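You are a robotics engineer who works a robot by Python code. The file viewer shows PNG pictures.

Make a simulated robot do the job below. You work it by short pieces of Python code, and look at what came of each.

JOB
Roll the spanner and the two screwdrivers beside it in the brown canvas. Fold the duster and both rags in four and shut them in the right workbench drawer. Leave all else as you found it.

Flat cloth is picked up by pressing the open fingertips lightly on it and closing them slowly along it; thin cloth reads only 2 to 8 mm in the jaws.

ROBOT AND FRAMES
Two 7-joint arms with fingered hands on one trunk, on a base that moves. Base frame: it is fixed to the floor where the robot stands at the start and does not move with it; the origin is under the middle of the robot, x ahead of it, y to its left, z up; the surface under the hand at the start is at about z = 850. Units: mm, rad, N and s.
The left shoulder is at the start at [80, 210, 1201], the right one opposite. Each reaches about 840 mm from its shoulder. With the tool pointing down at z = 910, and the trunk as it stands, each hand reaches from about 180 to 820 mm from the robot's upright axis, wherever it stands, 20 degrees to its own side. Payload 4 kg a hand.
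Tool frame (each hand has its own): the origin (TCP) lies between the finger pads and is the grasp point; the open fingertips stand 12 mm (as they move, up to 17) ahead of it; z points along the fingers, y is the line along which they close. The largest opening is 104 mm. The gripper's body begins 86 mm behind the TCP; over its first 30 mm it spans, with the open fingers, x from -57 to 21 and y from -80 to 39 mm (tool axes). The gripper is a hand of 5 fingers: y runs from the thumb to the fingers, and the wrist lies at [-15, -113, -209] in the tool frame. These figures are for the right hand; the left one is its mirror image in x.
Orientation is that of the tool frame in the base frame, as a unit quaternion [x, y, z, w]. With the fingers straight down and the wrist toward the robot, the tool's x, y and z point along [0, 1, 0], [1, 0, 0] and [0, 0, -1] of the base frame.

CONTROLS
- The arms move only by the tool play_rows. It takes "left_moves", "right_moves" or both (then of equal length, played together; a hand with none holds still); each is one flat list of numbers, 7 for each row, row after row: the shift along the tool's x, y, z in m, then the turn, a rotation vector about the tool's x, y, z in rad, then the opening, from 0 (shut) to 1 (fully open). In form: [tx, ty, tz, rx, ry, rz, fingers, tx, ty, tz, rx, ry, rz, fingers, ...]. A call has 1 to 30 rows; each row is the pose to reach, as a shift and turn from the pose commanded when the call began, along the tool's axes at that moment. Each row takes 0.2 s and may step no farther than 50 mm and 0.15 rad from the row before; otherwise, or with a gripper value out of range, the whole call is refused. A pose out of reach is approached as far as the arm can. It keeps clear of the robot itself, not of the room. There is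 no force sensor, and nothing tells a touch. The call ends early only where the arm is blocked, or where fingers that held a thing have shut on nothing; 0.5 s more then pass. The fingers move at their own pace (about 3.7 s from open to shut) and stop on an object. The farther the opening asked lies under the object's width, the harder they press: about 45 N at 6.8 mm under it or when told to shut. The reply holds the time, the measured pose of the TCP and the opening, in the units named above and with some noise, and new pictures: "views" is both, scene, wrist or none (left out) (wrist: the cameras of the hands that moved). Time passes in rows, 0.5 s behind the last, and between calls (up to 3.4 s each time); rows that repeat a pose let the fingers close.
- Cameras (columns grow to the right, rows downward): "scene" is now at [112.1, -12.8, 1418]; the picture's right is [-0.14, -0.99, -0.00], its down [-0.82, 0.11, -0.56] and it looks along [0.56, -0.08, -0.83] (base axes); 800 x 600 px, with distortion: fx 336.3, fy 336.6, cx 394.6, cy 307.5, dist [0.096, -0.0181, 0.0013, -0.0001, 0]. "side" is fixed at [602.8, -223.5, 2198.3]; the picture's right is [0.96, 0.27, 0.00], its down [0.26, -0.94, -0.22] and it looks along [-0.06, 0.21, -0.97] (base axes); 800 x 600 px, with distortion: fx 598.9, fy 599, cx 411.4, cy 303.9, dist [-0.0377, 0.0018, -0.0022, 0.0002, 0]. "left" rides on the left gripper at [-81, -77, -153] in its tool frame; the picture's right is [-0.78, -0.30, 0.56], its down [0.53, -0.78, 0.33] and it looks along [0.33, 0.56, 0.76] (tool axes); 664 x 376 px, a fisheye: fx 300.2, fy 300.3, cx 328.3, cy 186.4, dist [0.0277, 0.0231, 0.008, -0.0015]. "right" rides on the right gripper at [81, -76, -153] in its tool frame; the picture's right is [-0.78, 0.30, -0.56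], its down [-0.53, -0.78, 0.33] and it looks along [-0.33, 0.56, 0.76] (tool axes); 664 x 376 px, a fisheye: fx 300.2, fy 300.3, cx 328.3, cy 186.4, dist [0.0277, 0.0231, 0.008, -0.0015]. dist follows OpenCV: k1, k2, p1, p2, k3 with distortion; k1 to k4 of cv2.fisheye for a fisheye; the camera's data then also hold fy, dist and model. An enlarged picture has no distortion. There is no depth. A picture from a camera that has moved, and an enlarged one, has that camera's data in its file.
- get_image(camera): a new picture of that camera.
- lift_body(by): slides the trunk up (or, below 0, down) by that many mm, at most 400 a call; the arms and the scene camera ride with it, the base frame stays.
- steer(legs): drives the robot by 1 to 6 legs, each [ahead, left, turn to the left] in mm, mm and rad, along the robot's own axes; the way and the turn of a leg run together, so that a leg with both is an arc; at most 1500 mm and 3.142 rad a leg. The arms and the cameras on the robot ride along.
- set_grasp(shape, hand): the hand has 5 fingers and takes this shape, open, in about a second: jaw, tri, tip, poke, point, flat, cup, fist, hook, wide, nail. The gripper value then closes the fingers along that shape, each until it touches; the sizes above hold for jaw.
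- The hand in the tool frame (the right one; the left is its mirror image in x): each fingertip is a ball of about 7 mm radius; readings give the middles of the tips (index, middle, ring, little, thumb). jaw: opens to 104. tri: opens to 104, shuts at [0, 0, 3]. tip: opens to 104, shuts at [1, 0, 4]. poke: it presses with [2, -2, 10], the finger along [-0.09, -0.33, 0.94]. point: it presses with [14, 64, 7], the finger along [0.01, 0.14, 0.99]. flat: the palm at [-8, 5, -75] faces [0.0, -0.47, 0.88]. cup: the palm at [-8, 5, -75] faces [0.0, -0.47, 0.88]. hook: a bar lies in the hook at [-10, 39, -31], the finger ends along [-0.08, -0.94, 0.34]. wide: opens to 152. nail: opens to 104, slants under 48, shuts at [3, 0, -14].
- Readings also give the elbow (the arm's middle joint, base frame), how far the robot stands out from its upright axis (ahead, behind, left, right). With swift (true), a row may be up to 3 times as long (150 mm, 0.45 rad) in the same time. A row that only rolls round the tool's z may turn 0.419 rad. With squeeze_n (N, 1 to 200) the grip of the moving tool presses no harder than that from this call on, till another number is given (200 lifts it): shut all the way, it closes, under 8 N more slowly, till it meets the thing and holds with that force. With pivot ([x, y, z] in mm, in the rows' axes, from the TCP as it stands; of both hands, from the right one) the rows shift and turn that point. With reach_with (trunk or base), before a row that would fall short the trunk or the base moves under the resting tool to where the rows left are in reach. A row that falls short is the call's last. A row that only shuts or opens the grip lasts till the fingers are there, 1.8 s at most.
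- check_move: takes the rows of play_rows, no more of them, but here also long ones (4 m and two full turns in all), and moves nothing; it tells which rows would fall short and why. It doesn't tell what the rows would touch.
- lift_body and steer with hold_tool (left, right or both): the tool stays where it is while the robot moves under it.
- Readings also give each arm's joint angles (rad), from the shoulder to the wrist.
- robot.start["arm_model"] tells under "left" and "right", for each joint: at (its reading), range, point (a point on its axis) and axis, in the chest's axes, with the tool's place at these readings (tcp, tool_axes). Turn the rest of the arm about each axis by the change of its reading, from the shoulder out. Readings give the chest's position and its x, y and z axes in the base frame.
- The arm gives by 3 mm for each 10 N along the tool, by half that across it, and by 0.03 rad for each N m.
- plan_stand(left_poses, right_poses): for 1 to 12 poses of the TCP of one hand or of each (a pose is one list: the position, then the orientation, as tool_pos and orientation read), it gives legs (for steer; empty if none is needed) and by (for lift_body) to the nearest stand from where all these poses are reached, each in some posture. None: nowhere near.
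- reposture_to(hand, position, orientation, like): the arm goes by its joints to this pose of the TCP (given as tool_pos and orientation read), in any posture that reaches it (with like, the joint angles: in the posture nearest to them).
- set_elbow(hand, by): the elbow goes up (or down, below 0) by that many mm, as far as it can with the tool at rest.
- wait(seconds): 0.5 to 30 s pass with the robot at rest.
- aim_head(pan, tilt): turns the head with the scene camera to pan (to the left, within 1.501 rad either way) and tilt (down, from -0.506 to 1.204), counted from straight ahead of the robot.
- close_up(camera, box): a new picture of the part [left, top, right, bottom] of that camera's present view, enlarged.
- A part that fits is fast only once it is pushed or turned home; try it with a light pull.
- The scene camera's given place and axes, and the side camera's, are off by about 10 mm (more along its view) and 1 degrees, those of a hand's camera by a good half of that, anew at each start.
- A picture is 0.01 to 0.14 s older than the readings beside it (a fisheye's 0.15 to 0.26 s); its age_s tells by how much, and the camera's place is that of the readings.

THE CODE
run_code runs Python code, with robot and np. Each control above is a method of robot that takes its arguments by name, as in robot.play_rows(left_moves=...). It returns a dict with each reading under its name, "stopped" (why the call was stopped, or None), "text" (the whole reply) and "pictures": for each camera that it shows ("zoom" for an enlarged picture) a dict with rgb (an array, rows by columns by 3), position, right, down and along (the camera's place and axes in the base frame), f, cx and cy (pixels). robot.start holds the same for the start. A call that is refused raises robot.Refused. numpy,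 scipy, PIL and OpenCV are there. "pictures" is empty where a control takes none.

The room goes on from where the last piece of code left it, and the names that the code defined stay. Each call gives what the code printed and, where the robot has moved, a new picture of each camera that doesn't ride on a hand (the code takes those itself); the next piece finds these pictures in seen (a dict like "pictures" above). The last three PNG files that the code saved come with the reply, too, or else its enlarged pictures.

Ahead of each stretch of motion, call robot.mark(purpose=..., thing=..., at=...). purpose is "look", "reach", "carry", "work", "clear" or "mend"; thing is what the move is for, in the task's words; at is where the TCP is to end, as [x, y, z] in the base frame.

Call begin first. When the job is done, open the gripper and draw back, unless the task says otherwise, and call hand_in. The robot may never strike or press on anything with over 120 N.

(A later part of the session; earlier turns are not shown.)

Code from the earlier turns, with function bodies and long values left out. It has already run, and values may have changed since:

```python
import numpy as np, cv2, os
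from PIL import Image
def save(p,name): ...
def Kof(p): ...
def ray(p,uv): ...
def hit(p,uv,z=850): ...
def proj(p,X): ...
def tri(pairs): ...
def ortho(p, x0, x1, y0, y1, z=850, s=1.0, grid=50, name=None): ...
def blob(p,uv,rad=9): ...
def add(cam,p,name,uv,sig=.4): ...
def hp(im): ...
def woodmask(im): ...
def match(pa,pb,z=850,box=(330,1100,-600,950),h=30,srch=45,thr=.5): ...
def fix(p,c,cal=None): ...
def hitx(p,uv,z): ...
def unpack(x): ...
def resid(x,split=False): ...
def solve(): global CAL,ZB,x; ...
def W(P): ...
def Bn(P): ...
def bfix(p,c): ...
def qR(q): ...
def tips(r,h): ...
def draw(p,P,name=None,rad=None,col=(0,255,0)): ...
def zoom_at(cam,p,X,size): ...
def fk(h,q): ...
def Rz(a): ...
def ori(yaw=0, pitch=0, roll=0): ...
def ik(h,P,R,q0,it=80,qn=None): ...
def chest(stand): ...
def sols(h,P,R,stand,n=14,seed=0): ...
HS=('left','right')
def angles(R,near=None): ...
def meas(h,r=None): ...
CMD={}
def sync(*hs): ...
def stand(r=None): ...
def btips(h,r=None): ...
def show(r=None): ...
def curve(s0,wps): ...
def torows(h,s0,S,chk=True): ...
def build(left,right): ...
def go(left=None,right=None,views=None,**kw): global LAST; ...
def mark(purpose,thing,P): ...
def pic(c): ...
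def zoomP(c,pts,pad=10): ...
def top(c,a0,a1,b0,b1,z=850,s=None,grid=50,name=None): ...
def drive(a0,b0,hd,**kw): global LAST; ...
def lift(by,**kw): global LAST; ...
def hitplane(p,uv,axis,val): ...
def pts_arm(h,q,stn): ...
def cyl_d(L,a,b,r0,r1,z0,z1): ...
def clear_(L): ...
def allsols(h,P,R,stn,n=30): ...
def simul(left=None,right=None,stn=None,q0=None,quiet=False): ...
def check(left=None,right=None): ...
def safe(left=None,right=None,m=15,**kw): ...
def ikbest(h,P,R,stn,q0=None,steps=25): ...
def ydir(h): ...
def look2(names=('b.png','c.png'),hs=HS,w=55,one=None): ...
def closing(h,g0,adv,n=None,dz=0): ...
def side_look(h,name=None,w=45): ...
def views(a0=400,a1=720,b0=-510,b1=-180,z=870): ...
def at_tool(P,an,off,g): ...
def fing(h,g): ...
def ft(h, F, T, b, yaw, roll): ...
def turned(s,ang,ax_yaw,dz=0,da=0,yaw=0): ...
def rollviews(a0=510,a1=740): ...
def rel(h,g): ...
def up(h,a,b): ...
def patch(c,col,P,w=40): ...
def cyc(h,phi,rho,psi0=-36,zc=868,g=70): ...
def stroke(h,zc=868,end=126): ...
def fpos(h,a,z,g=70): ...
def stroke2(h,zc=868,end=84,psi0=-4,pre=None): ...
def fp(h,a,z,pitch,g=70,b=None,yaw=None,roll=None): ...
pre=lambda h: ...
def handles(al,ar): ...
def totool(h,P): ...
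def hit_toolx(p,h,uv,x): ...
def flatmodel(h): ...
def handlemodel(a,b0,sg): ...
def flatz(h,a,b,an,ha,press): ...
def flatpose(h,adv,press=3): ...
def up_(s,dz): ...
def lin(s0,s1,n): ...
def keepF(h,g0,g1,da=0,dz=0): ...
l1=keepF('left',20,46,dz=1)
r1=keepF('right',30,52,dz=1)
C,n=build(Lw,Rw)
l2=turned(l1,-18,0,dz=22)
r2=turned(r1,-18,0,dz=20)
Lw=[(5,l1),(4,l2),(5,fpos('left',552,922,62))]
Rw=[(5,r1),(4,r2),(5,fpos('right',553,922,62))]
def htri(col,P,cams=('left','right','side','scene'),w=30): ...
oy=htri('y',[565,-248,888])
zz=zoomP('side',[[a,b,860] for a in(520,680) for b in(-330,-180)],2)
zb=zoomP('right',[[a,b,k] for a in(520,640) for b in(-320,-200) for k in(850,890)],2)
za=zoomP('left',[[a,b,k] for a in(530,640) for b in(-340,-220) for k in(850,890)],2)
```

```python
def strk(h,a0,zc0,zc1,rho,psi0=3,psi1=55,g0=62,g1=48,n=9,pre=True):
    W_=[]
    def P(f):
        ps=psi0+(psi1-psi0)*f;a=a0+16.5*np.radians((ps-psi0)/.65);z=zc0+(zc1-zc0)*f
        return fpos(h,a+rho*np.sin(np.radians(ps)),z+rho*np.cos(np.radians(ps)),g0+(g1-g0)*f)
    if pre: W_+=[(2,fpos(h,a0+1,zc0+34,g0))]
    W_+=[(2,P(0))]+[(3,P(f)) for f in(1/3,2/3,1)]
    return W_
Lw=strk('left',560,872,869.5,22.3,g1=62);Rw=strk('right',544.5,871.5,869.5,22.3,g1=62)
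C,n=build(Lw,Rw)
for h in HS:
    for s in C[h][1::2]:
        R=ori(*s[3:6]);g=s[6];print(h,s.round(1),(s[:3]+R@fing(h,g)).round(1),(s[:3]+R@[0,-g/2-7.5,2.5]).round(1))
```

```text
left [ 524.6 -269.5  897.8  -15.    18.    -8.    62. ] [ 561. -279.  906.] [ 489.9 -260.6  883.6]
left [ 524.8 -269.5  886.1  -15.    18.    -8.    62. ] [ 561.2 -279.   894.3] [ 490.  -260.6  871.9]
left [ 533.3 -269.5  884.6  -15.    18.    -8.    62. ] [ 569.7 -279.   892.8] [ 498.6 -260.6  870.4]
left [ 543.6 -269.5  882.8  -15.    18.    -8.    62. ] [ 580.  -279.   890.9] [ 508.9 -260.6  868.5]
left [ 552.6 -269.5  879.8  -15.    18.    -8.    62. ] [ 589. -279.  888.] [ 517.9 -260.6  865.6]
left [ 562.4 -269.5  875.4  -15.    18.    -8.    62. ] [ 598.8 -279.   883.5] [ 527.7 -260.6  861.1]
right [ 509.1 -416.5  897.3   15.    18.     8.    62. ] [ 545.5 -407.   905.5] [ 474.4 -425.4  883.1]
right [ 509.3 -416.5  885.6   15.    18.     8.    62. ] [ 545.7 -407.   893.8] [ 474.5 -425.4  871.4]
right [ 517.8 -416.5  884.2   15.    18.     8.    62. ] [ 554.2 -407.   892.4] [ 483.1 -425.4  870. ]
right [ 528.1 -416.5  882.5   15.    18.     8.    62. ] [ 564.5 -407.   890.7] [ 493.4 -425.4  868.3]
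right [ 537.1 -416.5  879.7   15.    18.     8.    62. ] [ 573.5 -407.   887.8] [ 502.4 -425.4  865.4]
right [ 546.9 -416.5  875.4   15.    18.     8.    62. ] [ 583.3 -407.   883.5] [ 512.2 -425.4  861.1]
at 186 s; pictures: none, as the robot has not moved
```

```python
mark('work','brown canvas roll',Lw[-1][1])
safe(Lw,Rw,m=12)
rollviews(480,710)
```

```text
left err 0.0 margin 0.37 {'jar': 114, 'bench': 61} q [-1.29  1.34  2.01  2.   -0.14 -1.16 -1.48] elb [ 236. -415. 1110.]
right err 0.0 margin 0.29 {'bench': 61} q [ 1.08  1.02 -1.93  2.1   0.15 -0.94  1.19] elb [ 289. -784. 1020.]
arm-arm 22
13 rows in reach
["left joints allow a turn about the tool's z of: [1.222, -0.349]", "right joints allow a turn about the tool's z of: [1.222, -1.047]"]
t 189.6 stopped None stand [  89.3 -345.2    2.1 1170.8]
  left cmd [ 564.9 -269.5  874.1  -15.    18.    -8.    62. ] meas [ 564.5 -270.5  874.1  -15.1   17.8   -8.    63.2] elb [ 235. -416. 1108.] q [-1.29  1.33  2.    2.01 -0.14 -1.17 -1.47]
  right cmd [ 549.4 -416.5  874.1   15.    18.     8.    62. ] meas [ 550.7 -417.5  876.8   15.1   18.6    8.    63.7] elb [ 288. -784. 1019.] q [ 1.08  1.02 -1.92  2.11  0.13 -0.94  1.19]
[[ 598.55 -289.51  883.5 ]
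 [ 603.72 -272.48  880.73]
 [ 529.52 -261.61  859.2 ]] [[ 586.45 -398.08  887.78]
 [ 589.34 -416.43  883.3 ]
 [ 515.03 -426.93  861.34]]
at 190 s; pictures: scene, side, a.png, b.png, c.png
```

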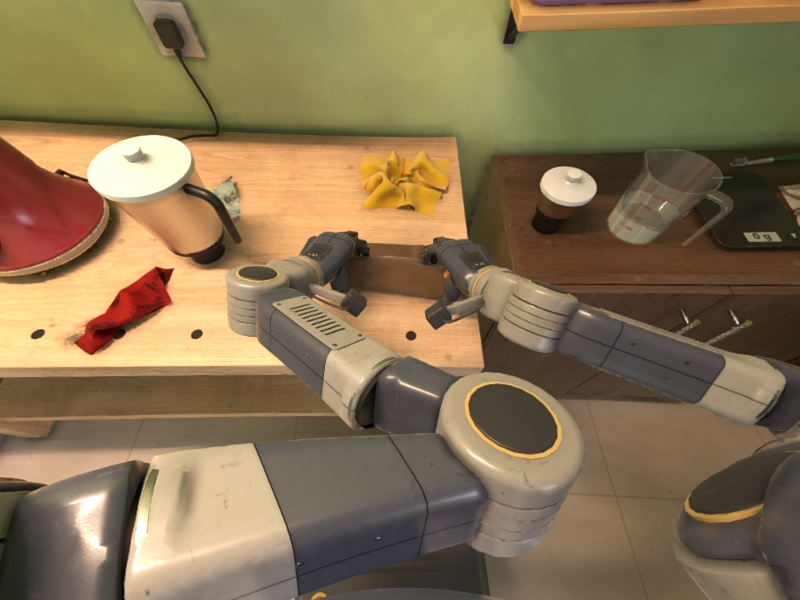

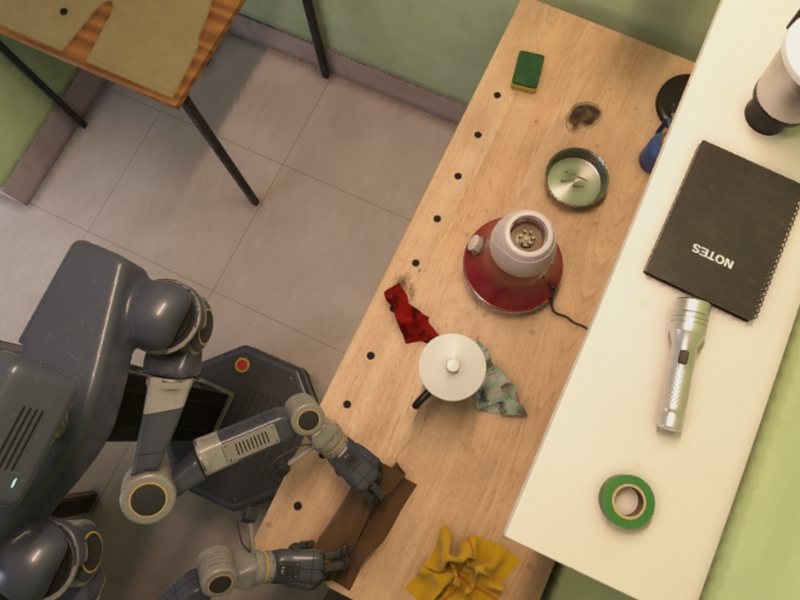

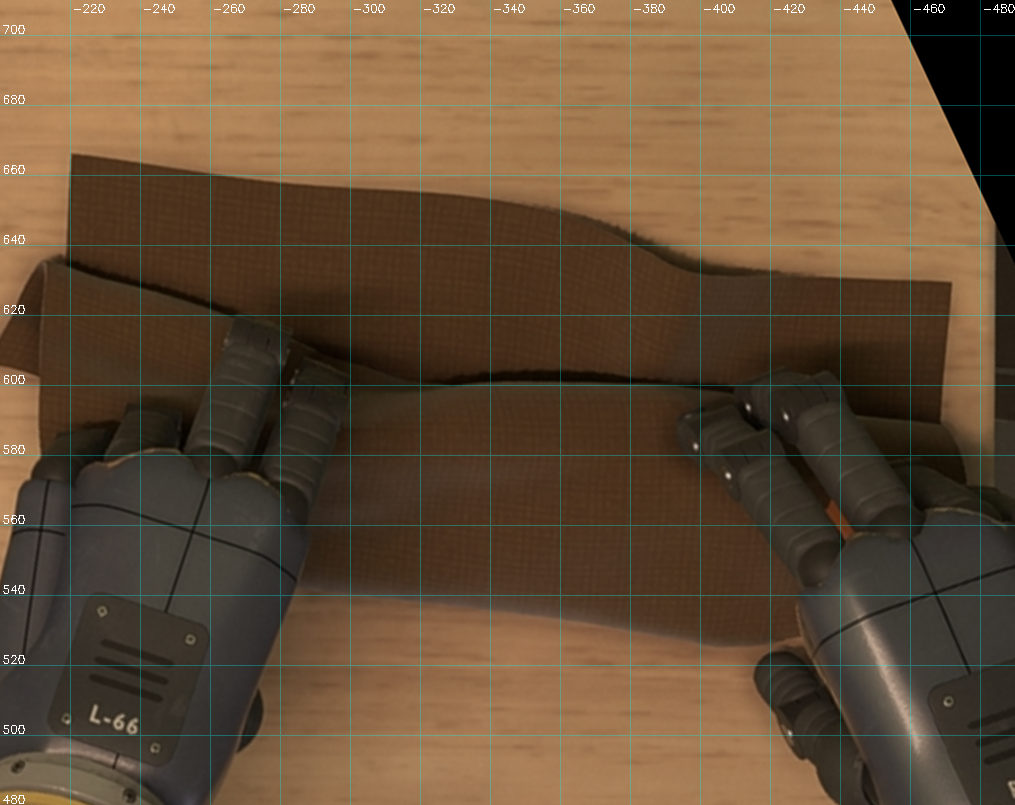

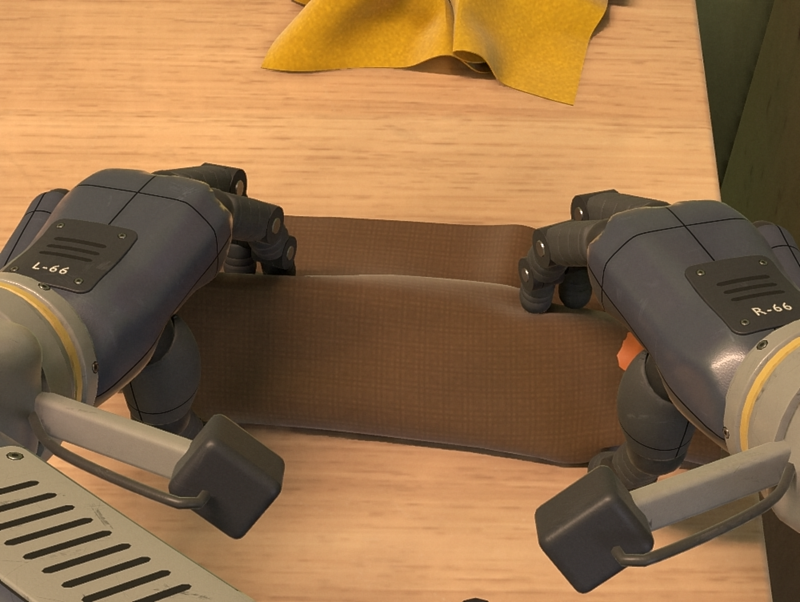

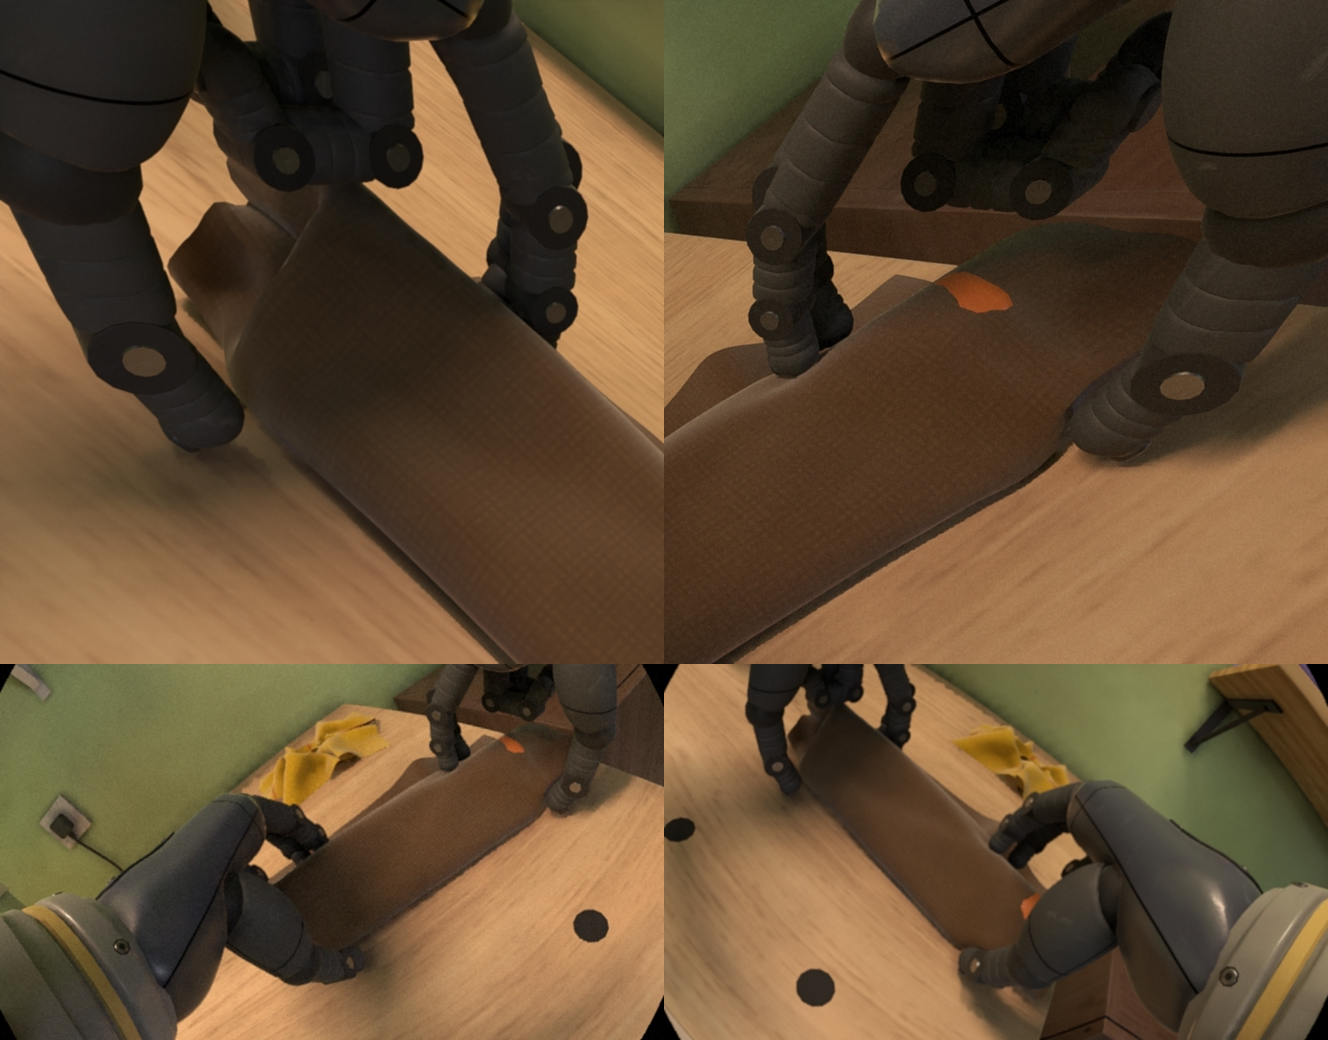

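```python
oo=htri('o',[565,-432,886])
Lw=[(2,fpos('left',601,899,62)),(3,fpos('left',581,914,62))];Rw=[(2,fpos('right',586,900,62)),(3,fpos('right',567,914,62))]
mark('reach','brown canvas roll',Lw[-1][1])
safe(Lw,Rw,m=12)
oy=htri('y',[582,-248,888]);oo=htri('o',[565,-432,886])
rollviews(480,710)
```

```text
o [('left', 4289, array([ 555.6, -434.6,  886. ])), ('right', 4270, array([ 555.9, -435.2,  886. ])), ('side', 1023, array([ 561.9, -436.8,  886. ])), ('scene', 4783, array([ 557. , -435.7,  886. ]))]
   (array([ 560.5, -437.4,  882.1]), [1.8, 0.8, 1.2, 1.0])
left err 0.0 margin 0.45 {'jar': 114, 'bench': 69} q [-1.34  1.4   1.96  2.12 -0.21 -1.21 -1.45] elb [ 220. -422. 1128.]
right err 0.0 margin 0.35 {'bench': 70} q [ 1.08  1.07 -1.88  2.21  0.21 -1.03  1.19] elb [ 292. -790. 1032.]
arm-arm 32
5 rows in reach
["left joints allow a turn about the tool's z of: [1.92, -0.175]", "right joints allow a turn about the tool's z of: [1.047, -0.698]"]
t 191.6 stopped None stand [  89.9 -344.9    2.1 1170.1]
  left cmd [ 544.6 -269.5  905.8  -15.    18.    -8.    62. ] meas [ 545.  -270.2  905.   -15.    17.9   -8.    63.2] elb [ 221. -423. 1130.] q [-1.34  1.41  1.96  2.13 -0.21 -1.22 -1.46]
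  right cmd [ 530.6 -416.5  905.8   15.    18.     8.    62. ] meas [ 530.5 -416.6  905.1   15.3   17.9    7.9   62.4] elb [ 291. -789. 1030.] q [ 1.07  1.06 -1.87  2.22  0.21 -1.04  1.18]
y []
o [('left', 397, array([ 562.1, -439.1,  886. ])), ('right', 489, array([ 562.5, -437.5,  886. ])), ('scene', 992, array([ 560.6, -437.3,  886. ]))]
   (array([ 559.1, -436.6,  888.7]), [0.3, 0.2, 0.4])
[[ 579.04 -289.1   914.5 ]
 [ 584.21 -272.08  911.74]
 [ 510.06 -261.23  890.  ]] [[ 563.54 -397.81  914.13]
 [ 569.22 -415.39  911.19]
 [ 494.72 -426.23  890.07]]
at 192 s; pictures: scene, side, a.png, b.png, c.png
```

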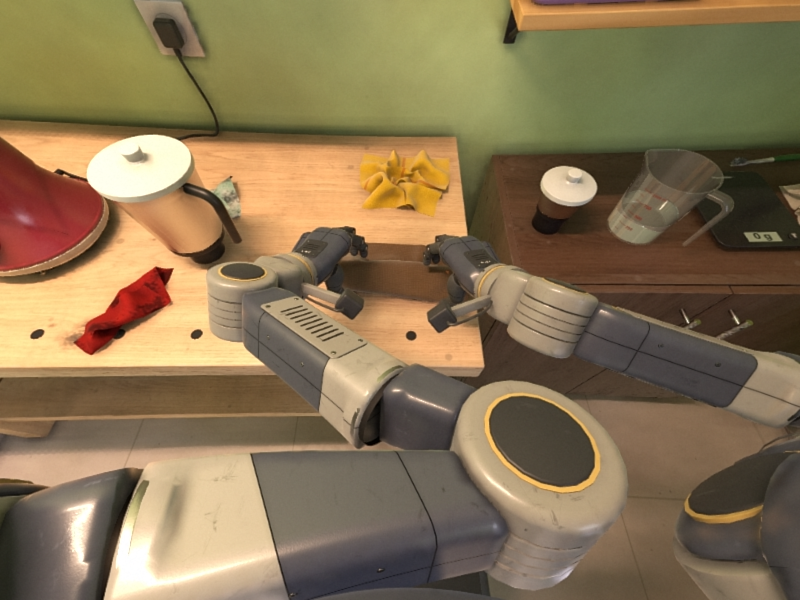

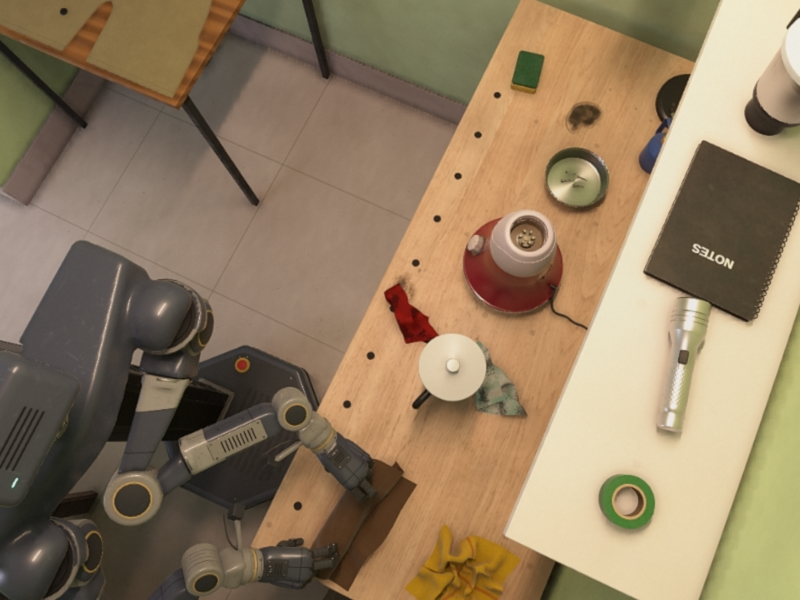

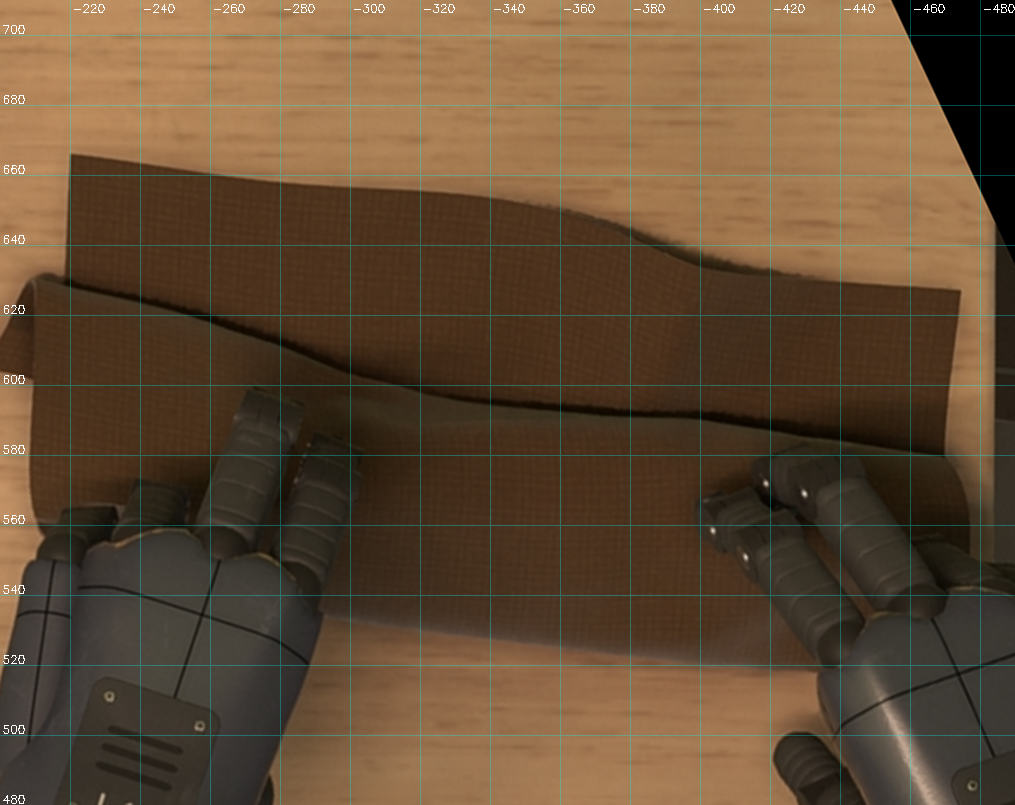

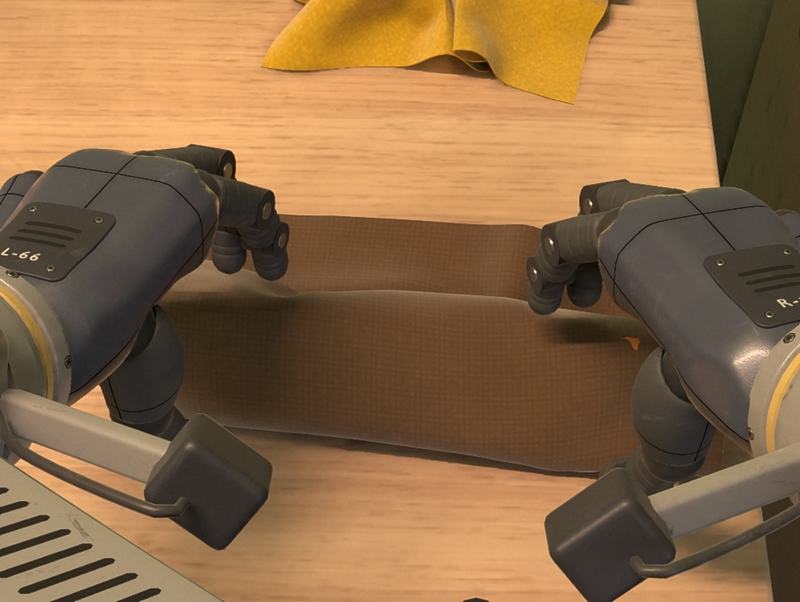

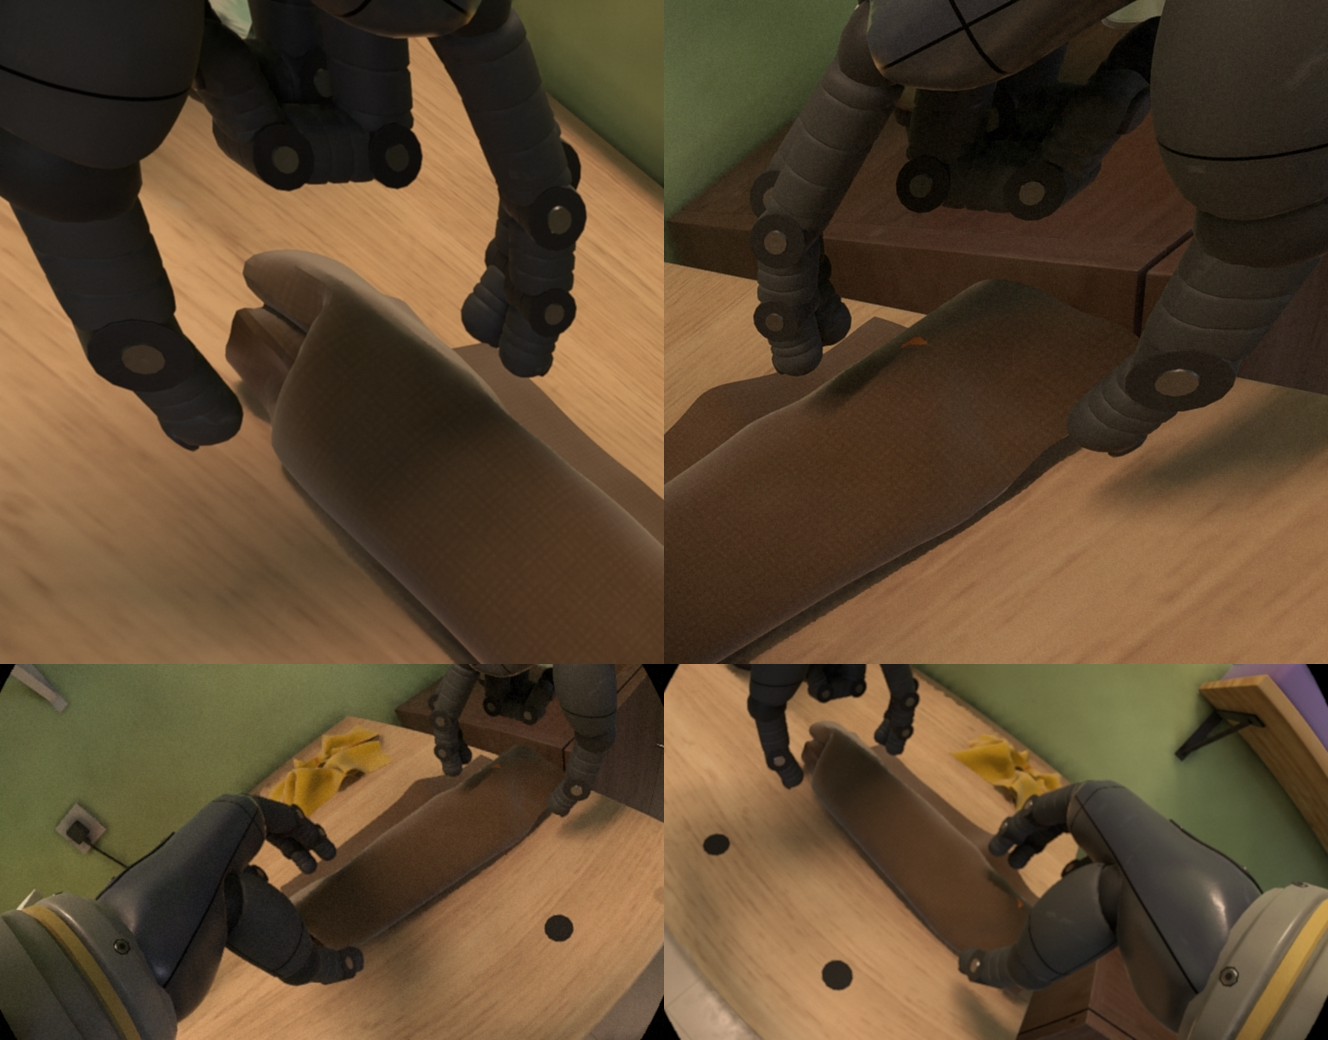

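```python
def cycle(h,a0,zc0,rho=22.3,ang=44,axy=-6):
    W_=strk(h,a0,zc0,870.5,rho,psi0=6,psi1=52,g0=62,g1=60)
    ac=a0+16.5*np.radians(46/.65)+1
    p=np.radians(64);W_+=[(3,fpos(h,ac+23*np.sin(p),870.5+23*np.cos(p),46))]
    p=np.radians(72);s=fpos(h,ac+24*np.sin(p),870.5+24*np.cos(p),35);W_+=[(2,s)]
    s2=list(s);s2[6]=28;W_+=[(2,s2)]
    e=turned(s2,ang,axy,dz=3,da=4);W_+=[(7,e)]
    return W_
Lw=cycle('left',574,871.5);Rw=cycle('right',561,871.5)
C,n=build(Lw,Rw)
for h in HS:
    for s in C[h][1::2]:
        R=ori(*s[3:6]);g=max(s[6],35);print(h,s.round(1),(s[:3]+R@fing(h,g)).round(1),(s[:3]+R@[0,-g/2-7.5,2.5]).round(1))
simul(Lw,Rw)
```

```text
left [ 538.6 -269.5  897.3  -15.    18.    -8.    62. ] [ 575.  -279.   905.5] [ 503.9 -260.6  883.1]
left [ 539.9 -269.5  885.5  -15.    18.    -8.    62. ] [ 576.3 -279.   893.7] [ 505.2 -260.6  871.3]
left [ 547.8 -269.6  884.4  -15.    18.    -8.    61.6] [ 584.  -279.   892.5] [ 513.3 -260.7  870.2]
left [ 557.  -269.6  883.   -15.    18.    -8.    61.1] [ 593. -279.  891.] [ 522.7 -260.8  868.9]
left [ 565.1 -269.7  880.8  -15.    18.    -8.    60.7] [ 600.9 -279.   888.7] [ 531.  -260.9  866.7]
left [ 572.8 -269.7  877.6  -15.    18.    -8.    60.2] [ 608.4 -279.   885.5] [ 538.9 -261.   863.6]
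left [ 580.  -270.1  875.8  -15.    18.    -8.    55.3] [ 613.4 -278.8  882.9] [ 548.4 -262.   862.6]
left [ 587.  -271.5  874.9  -15.    18.    -8.    46. ] [ 616.1 -279.   880.6] [ 559.6 -264.5  863.1]
left [ 594.2 -272.8  873.9  -15.    18.    -8.    35. ] [ 618.2 -279.   877.9] [ 571.9 -267.2  863.9]
left [ 594.2 -272.8  873.9  -15.    18.    -8.    28. ] [ 618.2 -279.   877.9] [ 571.9 -267.2  863.9]
left [ 595.  -272.8  874.5  -15.1    9.8   -9.3   28. ] [ 619.2 -279.2  874.9] [ 571.5 -266.9  867.8]
left [ 596.5 -272.8  875.7  -15.3   -7.5  -12.    28. ] [ 619.8 -279.2  868.6] [ 572.2 -266.7  876.5]
left [ 597.9 -272.8  876.7  -15.5  -22.4  -14.4   28. ] [ 618.5 -278.7  863.7] [ 574.6 -267.   884. ]
right [ 525.6 -416.5  897.3   15.    18.     8.    62. ] [ 562.  -407.   905.5] [ 490.9 -425.4  883.1]
right [ 526.9 -416.5  885.5   15.    18.     8.    62. ] [ 563.3 -407.   893.7] [ 492.2 -425.4  871.3]
right [ 534.8 -416.4  884.4   15.    18.     8.    61.6] [ 571.  -407.   892.5] [ 500.3 -425.3  870.2]
right [ 544.  -416.4  883.    15.    18.     8.    61.1] [ 580. -407.  891.] [ 509.7 -425.2  868.9]
right [ 552.1 -416.3  880.8   15.    18.     8.    60.7] [ 587.9 -407.   888.7] [ 518.  -425.1  866.7]
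right [ 559.8 -416.3  877.6   15.    18.     8.    60.2] [ 595.4 -407.   885.5] [ 525.9 -425.   863.6]
right [ 567.  -415.9  875.8   15.    18.     8.    55.3] [ 600.4 -407.2  882.9] [ 535.4 -424.   862.6]
right [ 574.  -414.5  874.9   15.    18.     8.    46. ] [ 603.1 -407.   880.6] [ 546.6 -421.5  863.1]
right [ 581.2 -413.2  873.9   15.    18.     8.    35. ] [ 605.2 -407.   877.9] [ 558.9 -418.8  863.9]
right [ 581.2 -413.2  873.9   15.    18.     8.    28. ] [ 605.2 -407.   877.9] [ 558.9 -418.8  863.9]
right [ 582.  -413.2  874.5   15.1   10.2   11.    28. ] [ 606.2 -406.7  875.1] [ 558.5 -419.   867.7]
right [ 583.5 -413.2  875.7   15.5   -6.1   17.2   28. ] [ 606.8 -406.4  869.2] [ 559.1 -419.1  876. ]
right [ 584.9 -413.2  876.7   15.7  -20.3   22.6   28. ] [ 605.8 -406.5  864.5] [ 561.3 -418.8  883.2]
left err 0.0 margin 0.44 {'jar': 90, 'bench': 41} q [-0.84  1.56  1.8   1.31 -1.31 -1.35 -0.7 ] elb [ 353. -361. 1171.]
right err 0.0 margin 0.35 {'bench': 35} q [ 0.71  1.37 -1.64  1.48  1.54 -1.08  0.72] elb [ 393. -749. 1114.]
arm-arm 31
at 192 s; pictures: none, as the robot has not moved
```

```python
Lw=cycle('left',574,871.5,ang=49,axy=-4);Rw=cycle('right',561,871.5,ang=49,axy=-4)
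mark('work','brown canvas roll',Lw[-1][1])
safe(Lw,Rw,m=12,squeeze_n=10)
oy=htri('y',[595,-248,888]);oo=htri('o',[585,-432,886])
rollviews(500,730)
```

```text
left err 0.0 margin 0.44 {'jar': 85, 'bench': 36} q [-0.78  1.55  1.8   1.22 -1.36 -1.42 -0.63] elb [ 367. -348. 1170.]
right err 0.0 margin 0.35 {'bench': 31} q [ 0.65  1.38 -1.63  1.39  1.62 -1.16  0.67] elb [ 404. -737. 1116.]
arm-arm 31
Traceback (most recent call last):
  File "code90", line 3, in <module>
    safe(Lw,Rw,m=12,squeeze_n=10)
    ~~~~^^^^^^^^^^^^^^^^^^^^^^^^^
  File "code38", line 23, in safe
    c=simul(left,right);ok=check(left,right)
                           ~~~~~^^^^^^^^^^^^
  File "code38", line 19, in check
    for h in C: torows(h,CMD[h],C[h])
                ~~~~~~^^^^^^^^^^^^^^^
  File "code14", line 44, in torows
    if chk: assert dp<49.5 and dr<.149,('step',h,dp,dr,s)
                   ^^^^^^^^^^^^^^^^^^^
AssertionError: ('step', 'left', np.float64(0.9416909620992101), 0.16137992566877699, array([ 595.71, -272.84,  875.07,  -15.42,   -0.18,  -11.62,   28.  ]))
at 192 s; pictures: none, as the robot has not moved
```

```python
Lw[-1]=(8,Lw[-1][1]);Rw[-1]=(8,Rw[-1][1])
safe(Lw,Rw,m=12,squeeze_n=10)
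oy=htri('y',[595,-248,888]);oo=htri('o',[585,-432,886])
rollviews(500,730)
```

```text
left err 0.0 margin 0.44 {'jar': 86, 'bench': 36} q [-0.78  1.55  1.8   1.22 -1.35 -1.42 -0.63] elb [ 367. -348. 1168.]
right err 0.0 margin 0.35 {'bench': 31} q [ 0.65  1.38 -1.62  1.39  1.62 -1.16  0.67] elb [ 404. -737. 1116.]
arm-arm 31
Traceback (most recent call last):
  File "code91", line 2, in <module>
    safe(Lw,Rw,m=12,squeeze_n=10)
    ~~~~^^^^^^^^^^^^^^^^^^^^^^^^^
  File "code38", line 23, in safe
    c=simul(left,right);ok=check(left,right)
                           ~~~~~^^^^^^^^^^^^
  File "code38", line 19, in check
    for h in C: torows(h,CMD[h],C[h])
                ~~~~~~^^^^^^^^^^^^^^^
  File "code14", line 44, in torows
    if chk: assert dp<49.5 and dr<.149,('step',h,dp,dr,s)
                   ^^^^^^^^^^^^^^^^^^^
AssertionError: ('step', 'left', np.float64(0.8901367187500683), 0.1524841411798854, array([ 596.12, -272.84,  875.38,  -15.53,   -5.16,  -12.61,   28.  ]))
at 192 s; pictures: none, as the robot has not moved
```

```python
Lw[-1]=(9,Lw[-1][1]);Rw[-1]=(9,Rw[-1][1])
safe(Lw,Rw,m=12,squeeze_n=10)
oy=htri('y',[595,-248,888]);oo=htri('o',[585,-432,886])
rollviews(500,730)
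```

```text
left err 0.0 margin 0.44 {'jar': 85, 'bench': 36} q [-0.78  1.55  1.79  1.22 -1.35 -1.43 -0.63] elb [ 367. -348. 1167.]
right err 0.0 margin 0.35 {'bench': 31} q [ 0.65  1.38 -1.62  1.39  1.61 -1.17  0.67] elb [ 404. -737. 1114.]
arm-arm 31
29 rows in reach
["left joints allow a turn about the tool's z of: [1.571, -1.745]", "right joints allow a turn about the tool's z of: [1.92, -1.745]"]
t 198.3 stopped None stand [  90.6 -344.6    2.1 1167.9]
  left cmd [ 598.2 -272.8  876.9  -16.1  -30.1  -17.6   28. ] meas [ 599.6 -273.8  879.1  -16.4  -29.8  -17.5   28.9] elb [ 365. -352. 1163.] q [-0.79  1.54  1.76  1.24 -1.32 -1.45 -0.64]
  right cmd [ 585.2 -413.2  876.9   16.6  -28.4   24.2   28. ] meas [ 586.  -412.9  878.3   16.9  -28.    24.4   33.5] elb [ 402. -738. 1108.] q [ 0.65  1.37 -1.59  1.4   1.59 -1.19  0.68]
y [('side', 267, array([ 649.5, -235.4,  888. ]))]
o []
[[ 612.74 -287.86  867.84]
 [ 616.14 -271.27  862.53]
 [ 577.87 -268.37  888.75]] [[ 605.16 -396.32  866.21]
 [ 602.14 -415.31  863.41]
 [ 563.3  -418.63  887.11]]
at 198 s; pictures: scene, side, a.png, b.png, c.png
```

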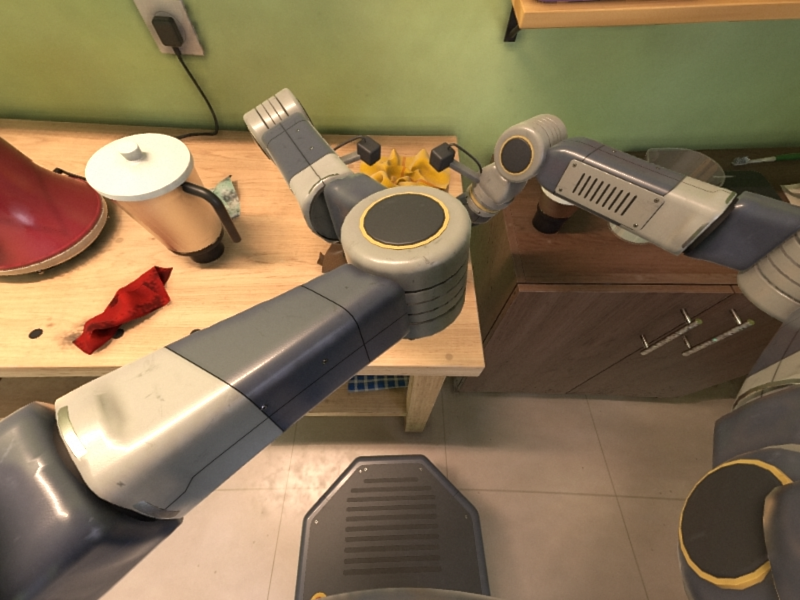

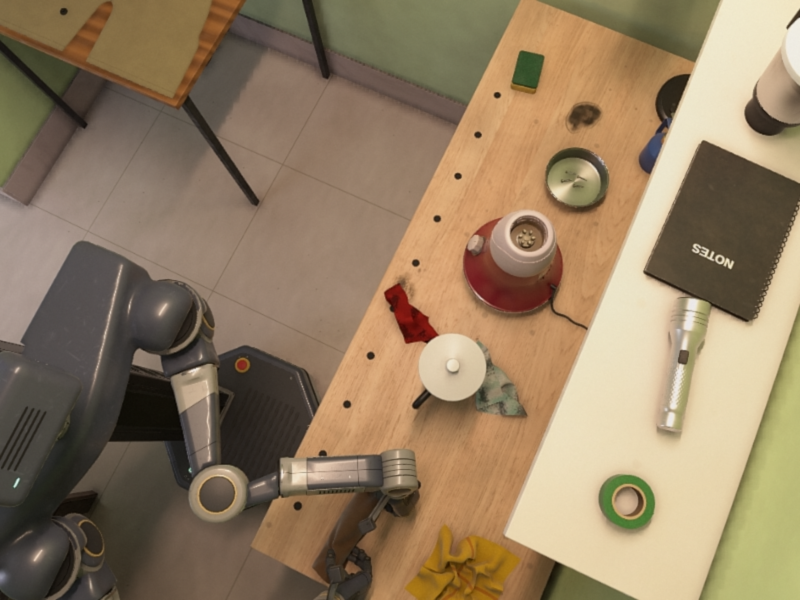

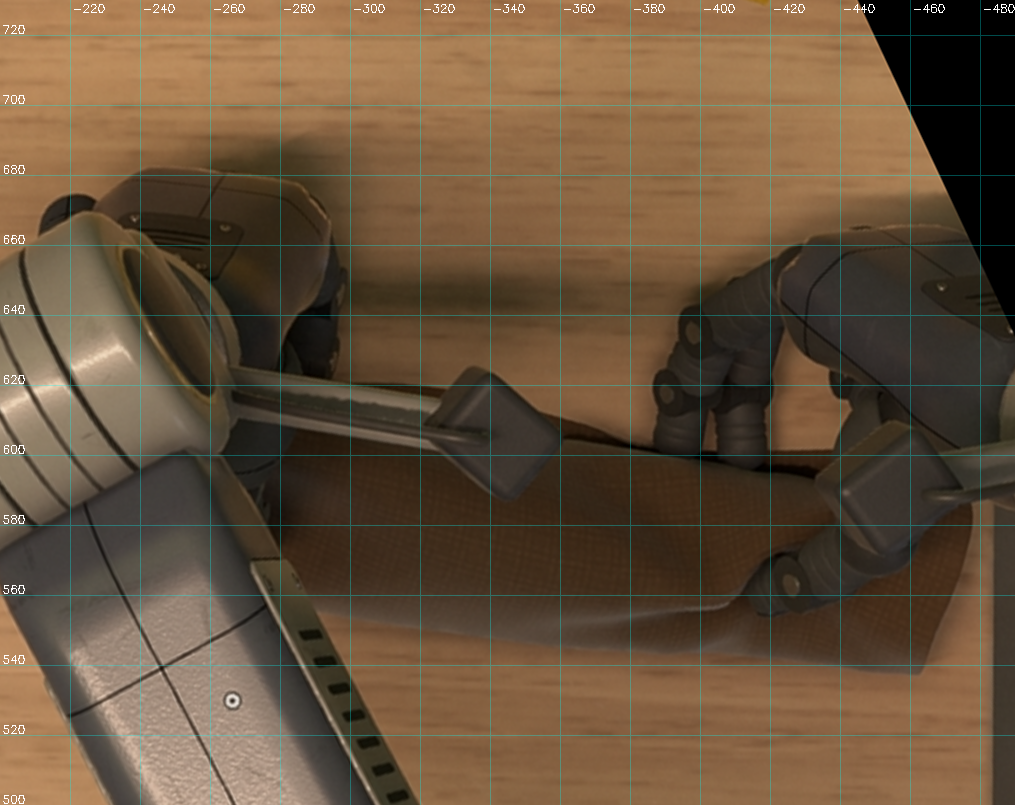

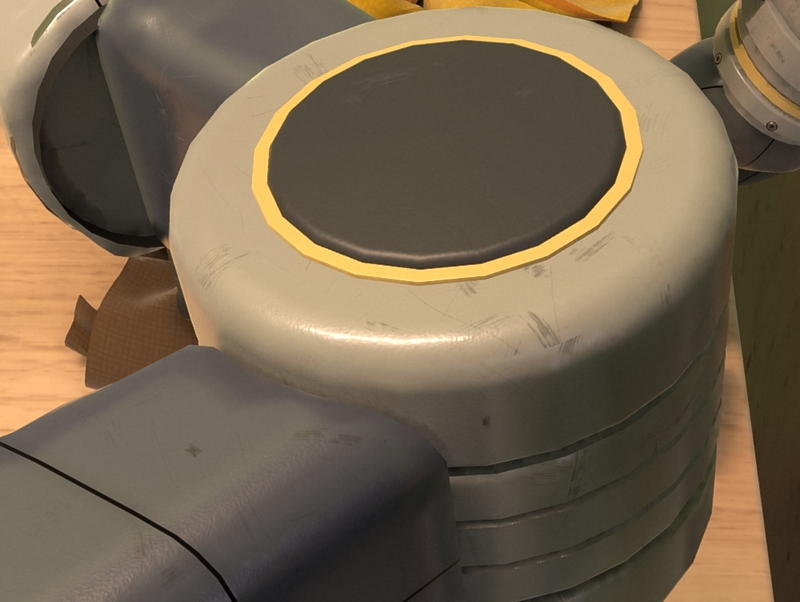

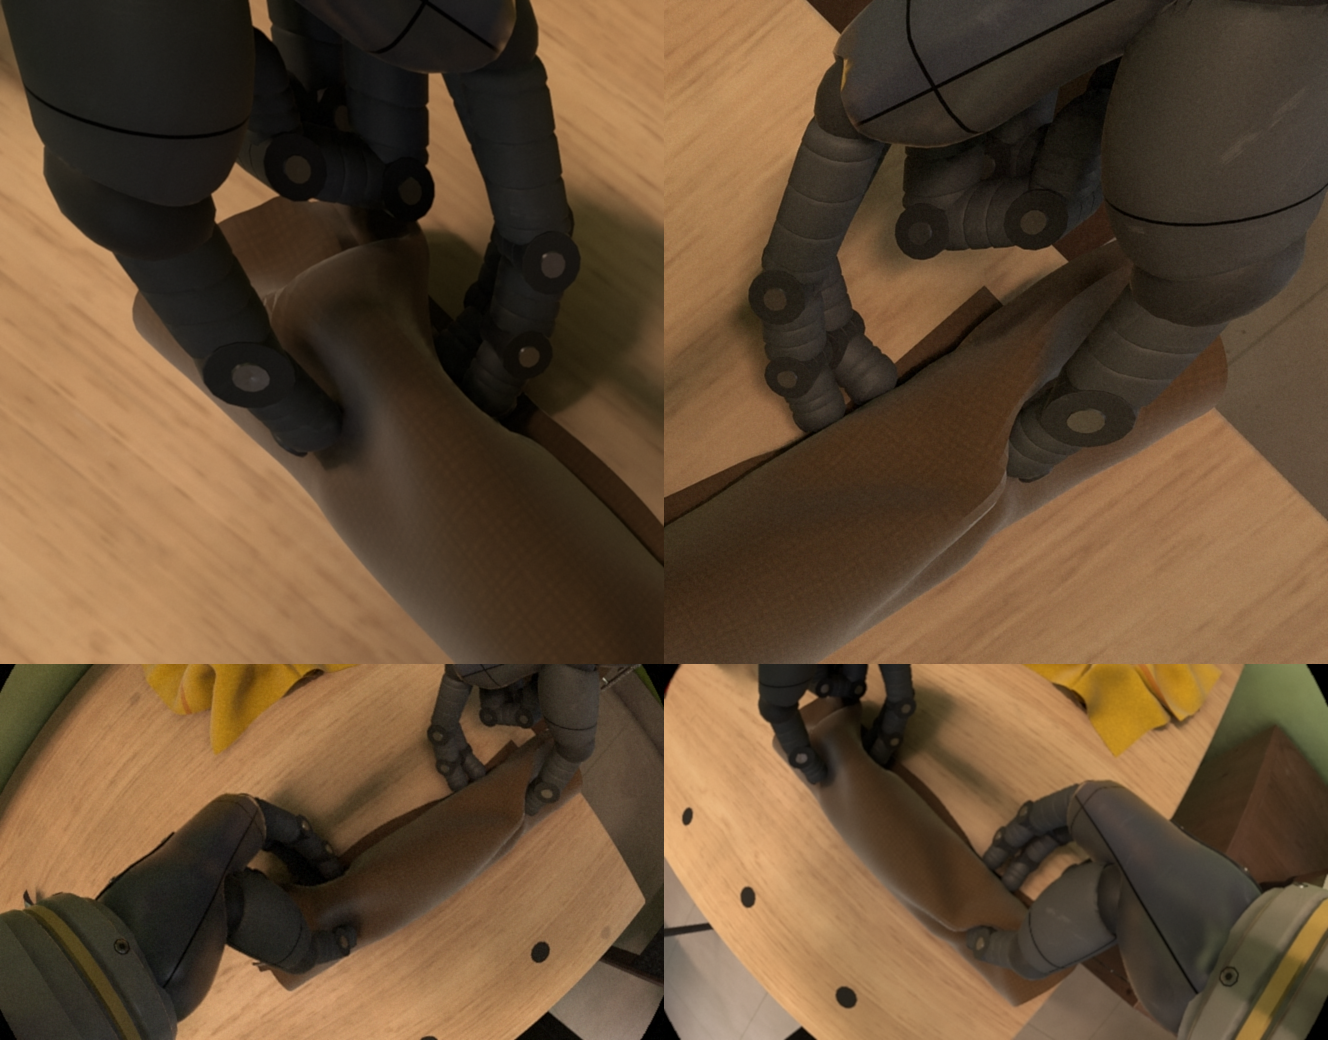

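```python
l1=keepF('left',29,50,dz=2);r1=keepF('right',33,54,dz=2)
l2=turned(l1,-20,-4,dz=17);l2[6]=62;r2=turned(r1,-20,-4,dz=17);r2[6]=62
Lw=[(4,l1),(4,l2),(5,fpos('left',594,918,62))];Rw=[(4,r1),(4,r2),(5,fpos('right',581,918,62))]
C,n=build(Lw,Rw)
for h in HS:
    for s in C[h][1::2]:
        R=ori(*s[3:6]);g=s[6];print(h,s.round(1),(s[:3]+R@fing(h,g)).round(1),(s[:3]+R@[0,-g/2-7.5,2.5]).round(1))
mark('reach','brown canvas roll',Lw[-1][1])
safe(Lw,Rw,m=12)
oy=htri('y',[590,-248,888],cams=('left','right'));oo=htri('o',[580,-432,886])
rollviews(500,730)
```

```text
left [ 598.2 -272.8  879.8  -16.1  -30.1  -17.6   39. ] [ 618.5 -279.1  863. ] [ 574.4 -266.8  891.2]
left [ 598.2 -272.8  884.2  -16.1  -30.1  -17.6   50. ] [ 623.1 -280.4  864.7] [ 569.8 -265.4  898.5]
left [ 598.2 -272.8  892.7  -15.4  -22.9  -16.    56. ] [ 628.  -281.3  875.4] [ 565.6 -264.6  904.4]
left [ 598.2 -272.8  901.2  -14.6  -10.5  -13.4   62. ] [ 633.9 -282.3  890.4] [ 561.  -263.7  905.8]
left [ 584.5 -271.7  905.9  -14.8    2.9  -10.8   62. ] [ 621.7 -281.4  904. ] [ 547.3 -262.4  901.5]
left [ 562.6 -269.9  909.2  -15.    15.3   -8.5   62. ] [ 599.3 -279.5  915.6] [ 527.3 -260.9  896.6]
right [ 585.2 -413.2  879.6   16.6  -28.4   24.2   41. ] [ 606.7 -405.9  863.1] [ 560.3 -419.5  891. ]
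right [ 585.2 -413.2  883.9   16.6  -28.4   24.2   54. ] [ 612.1 -404.3  864.3] [ 554.8 -421.2  898.3]
right [ 585.2 -413.2  892.4   15.5  -21.5   21.6   58. ] [ 616.2 -403.9  875.5] [ 551.4 -421.5  903.6]
right [ 585.2 -413.2  900.9   14.3   -9.5   17.2   62. ] [ 621.1 -403.6  890.8] [ 547.8 -421.9  905. ]
right [ 571.5 -414.3  905.8   14.5    3.4   12.8   62. ] [ 608.7 -404.6  904.2] [ 534.3 -423.4  901.1]
right [ 549.6 -416.1  909.2   14.9   15.4    8.8   62. ] [ 586.3 -406.5  915.6] [ 514.3 -425.1  896.5]
left err 0.0 margin 0.48 {'jar': 91, 'bench': 37} q [-1.29  1.46  1.95  2.09 -0.27 -1.19 -1.48] elb [ 235. -420. 1144.]
right err 0.0 margin 0.38 {'bench': 33} q [ 1.01  1.22 -1.88  2.18  0.25 -0.99  1.33] elb [ 320. -796. 1073.]
arm-arm 34
13 rows in reach
["left joints allow a turn about the tool's z of: [1.92, -0.175]", "right joints allow a turn about the tool's z of: [1.047, -0.698]"]
t 202.1 stopped None stand [  90.1 -344.9    2.1 1169.9]
  left cmd [ 557.6 -269.5  909.8  -15.    18.    -8.    62. ] meas [ 558.1 -270.1  908.9  -15.2   17.9   -8.2   61. ] elb [ 235. -421. 1138.] q [-1.29  1.44  1.94  2.09 -0.25 -1.21 -1.46]
  right cmd [ 544.6 -416.5  909.8   15.    18.     8.    62. ] meas [ 544.2 -416.7  909.2   15.5   17.8    7.9   61.8] elb [ 317. -796. 1068.] q [ 1.01  1.21 -1.87  2.18  0.25 -0.99  1.3 ]
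y [('left', 1270, array([ 589.1, -243.2,  888. ])), ('right', 95, array([ 584.5, -243.8,  888. ]))]
   (array([ 585.9, -243.7,  888.8]), [1.6, 1.6])
o [('left', 810, array([ 551.8, -422.6,  886. ])), ('right', 1579, array([ 551. , -428.1,  886. ])), ('scene', 1585, array([ 551.2, -428.6,  886. ]))]
   (array([ 558.7, -430.1,  877.1]), [0.5, 0.5, 1.0])
[[ 591.16 -289.39  917.57]
 [ 596.24 -273.3   915.44]
 [ 522.74 -260.81  894.35]] [[ 577.92 -397.33  918.82]
 [ 582.92 -414.66  915.61]
 [ 509.02 -425.65  894.66]]
at 202 s; pictures: scene, side, a.png, b.png, c.png
```

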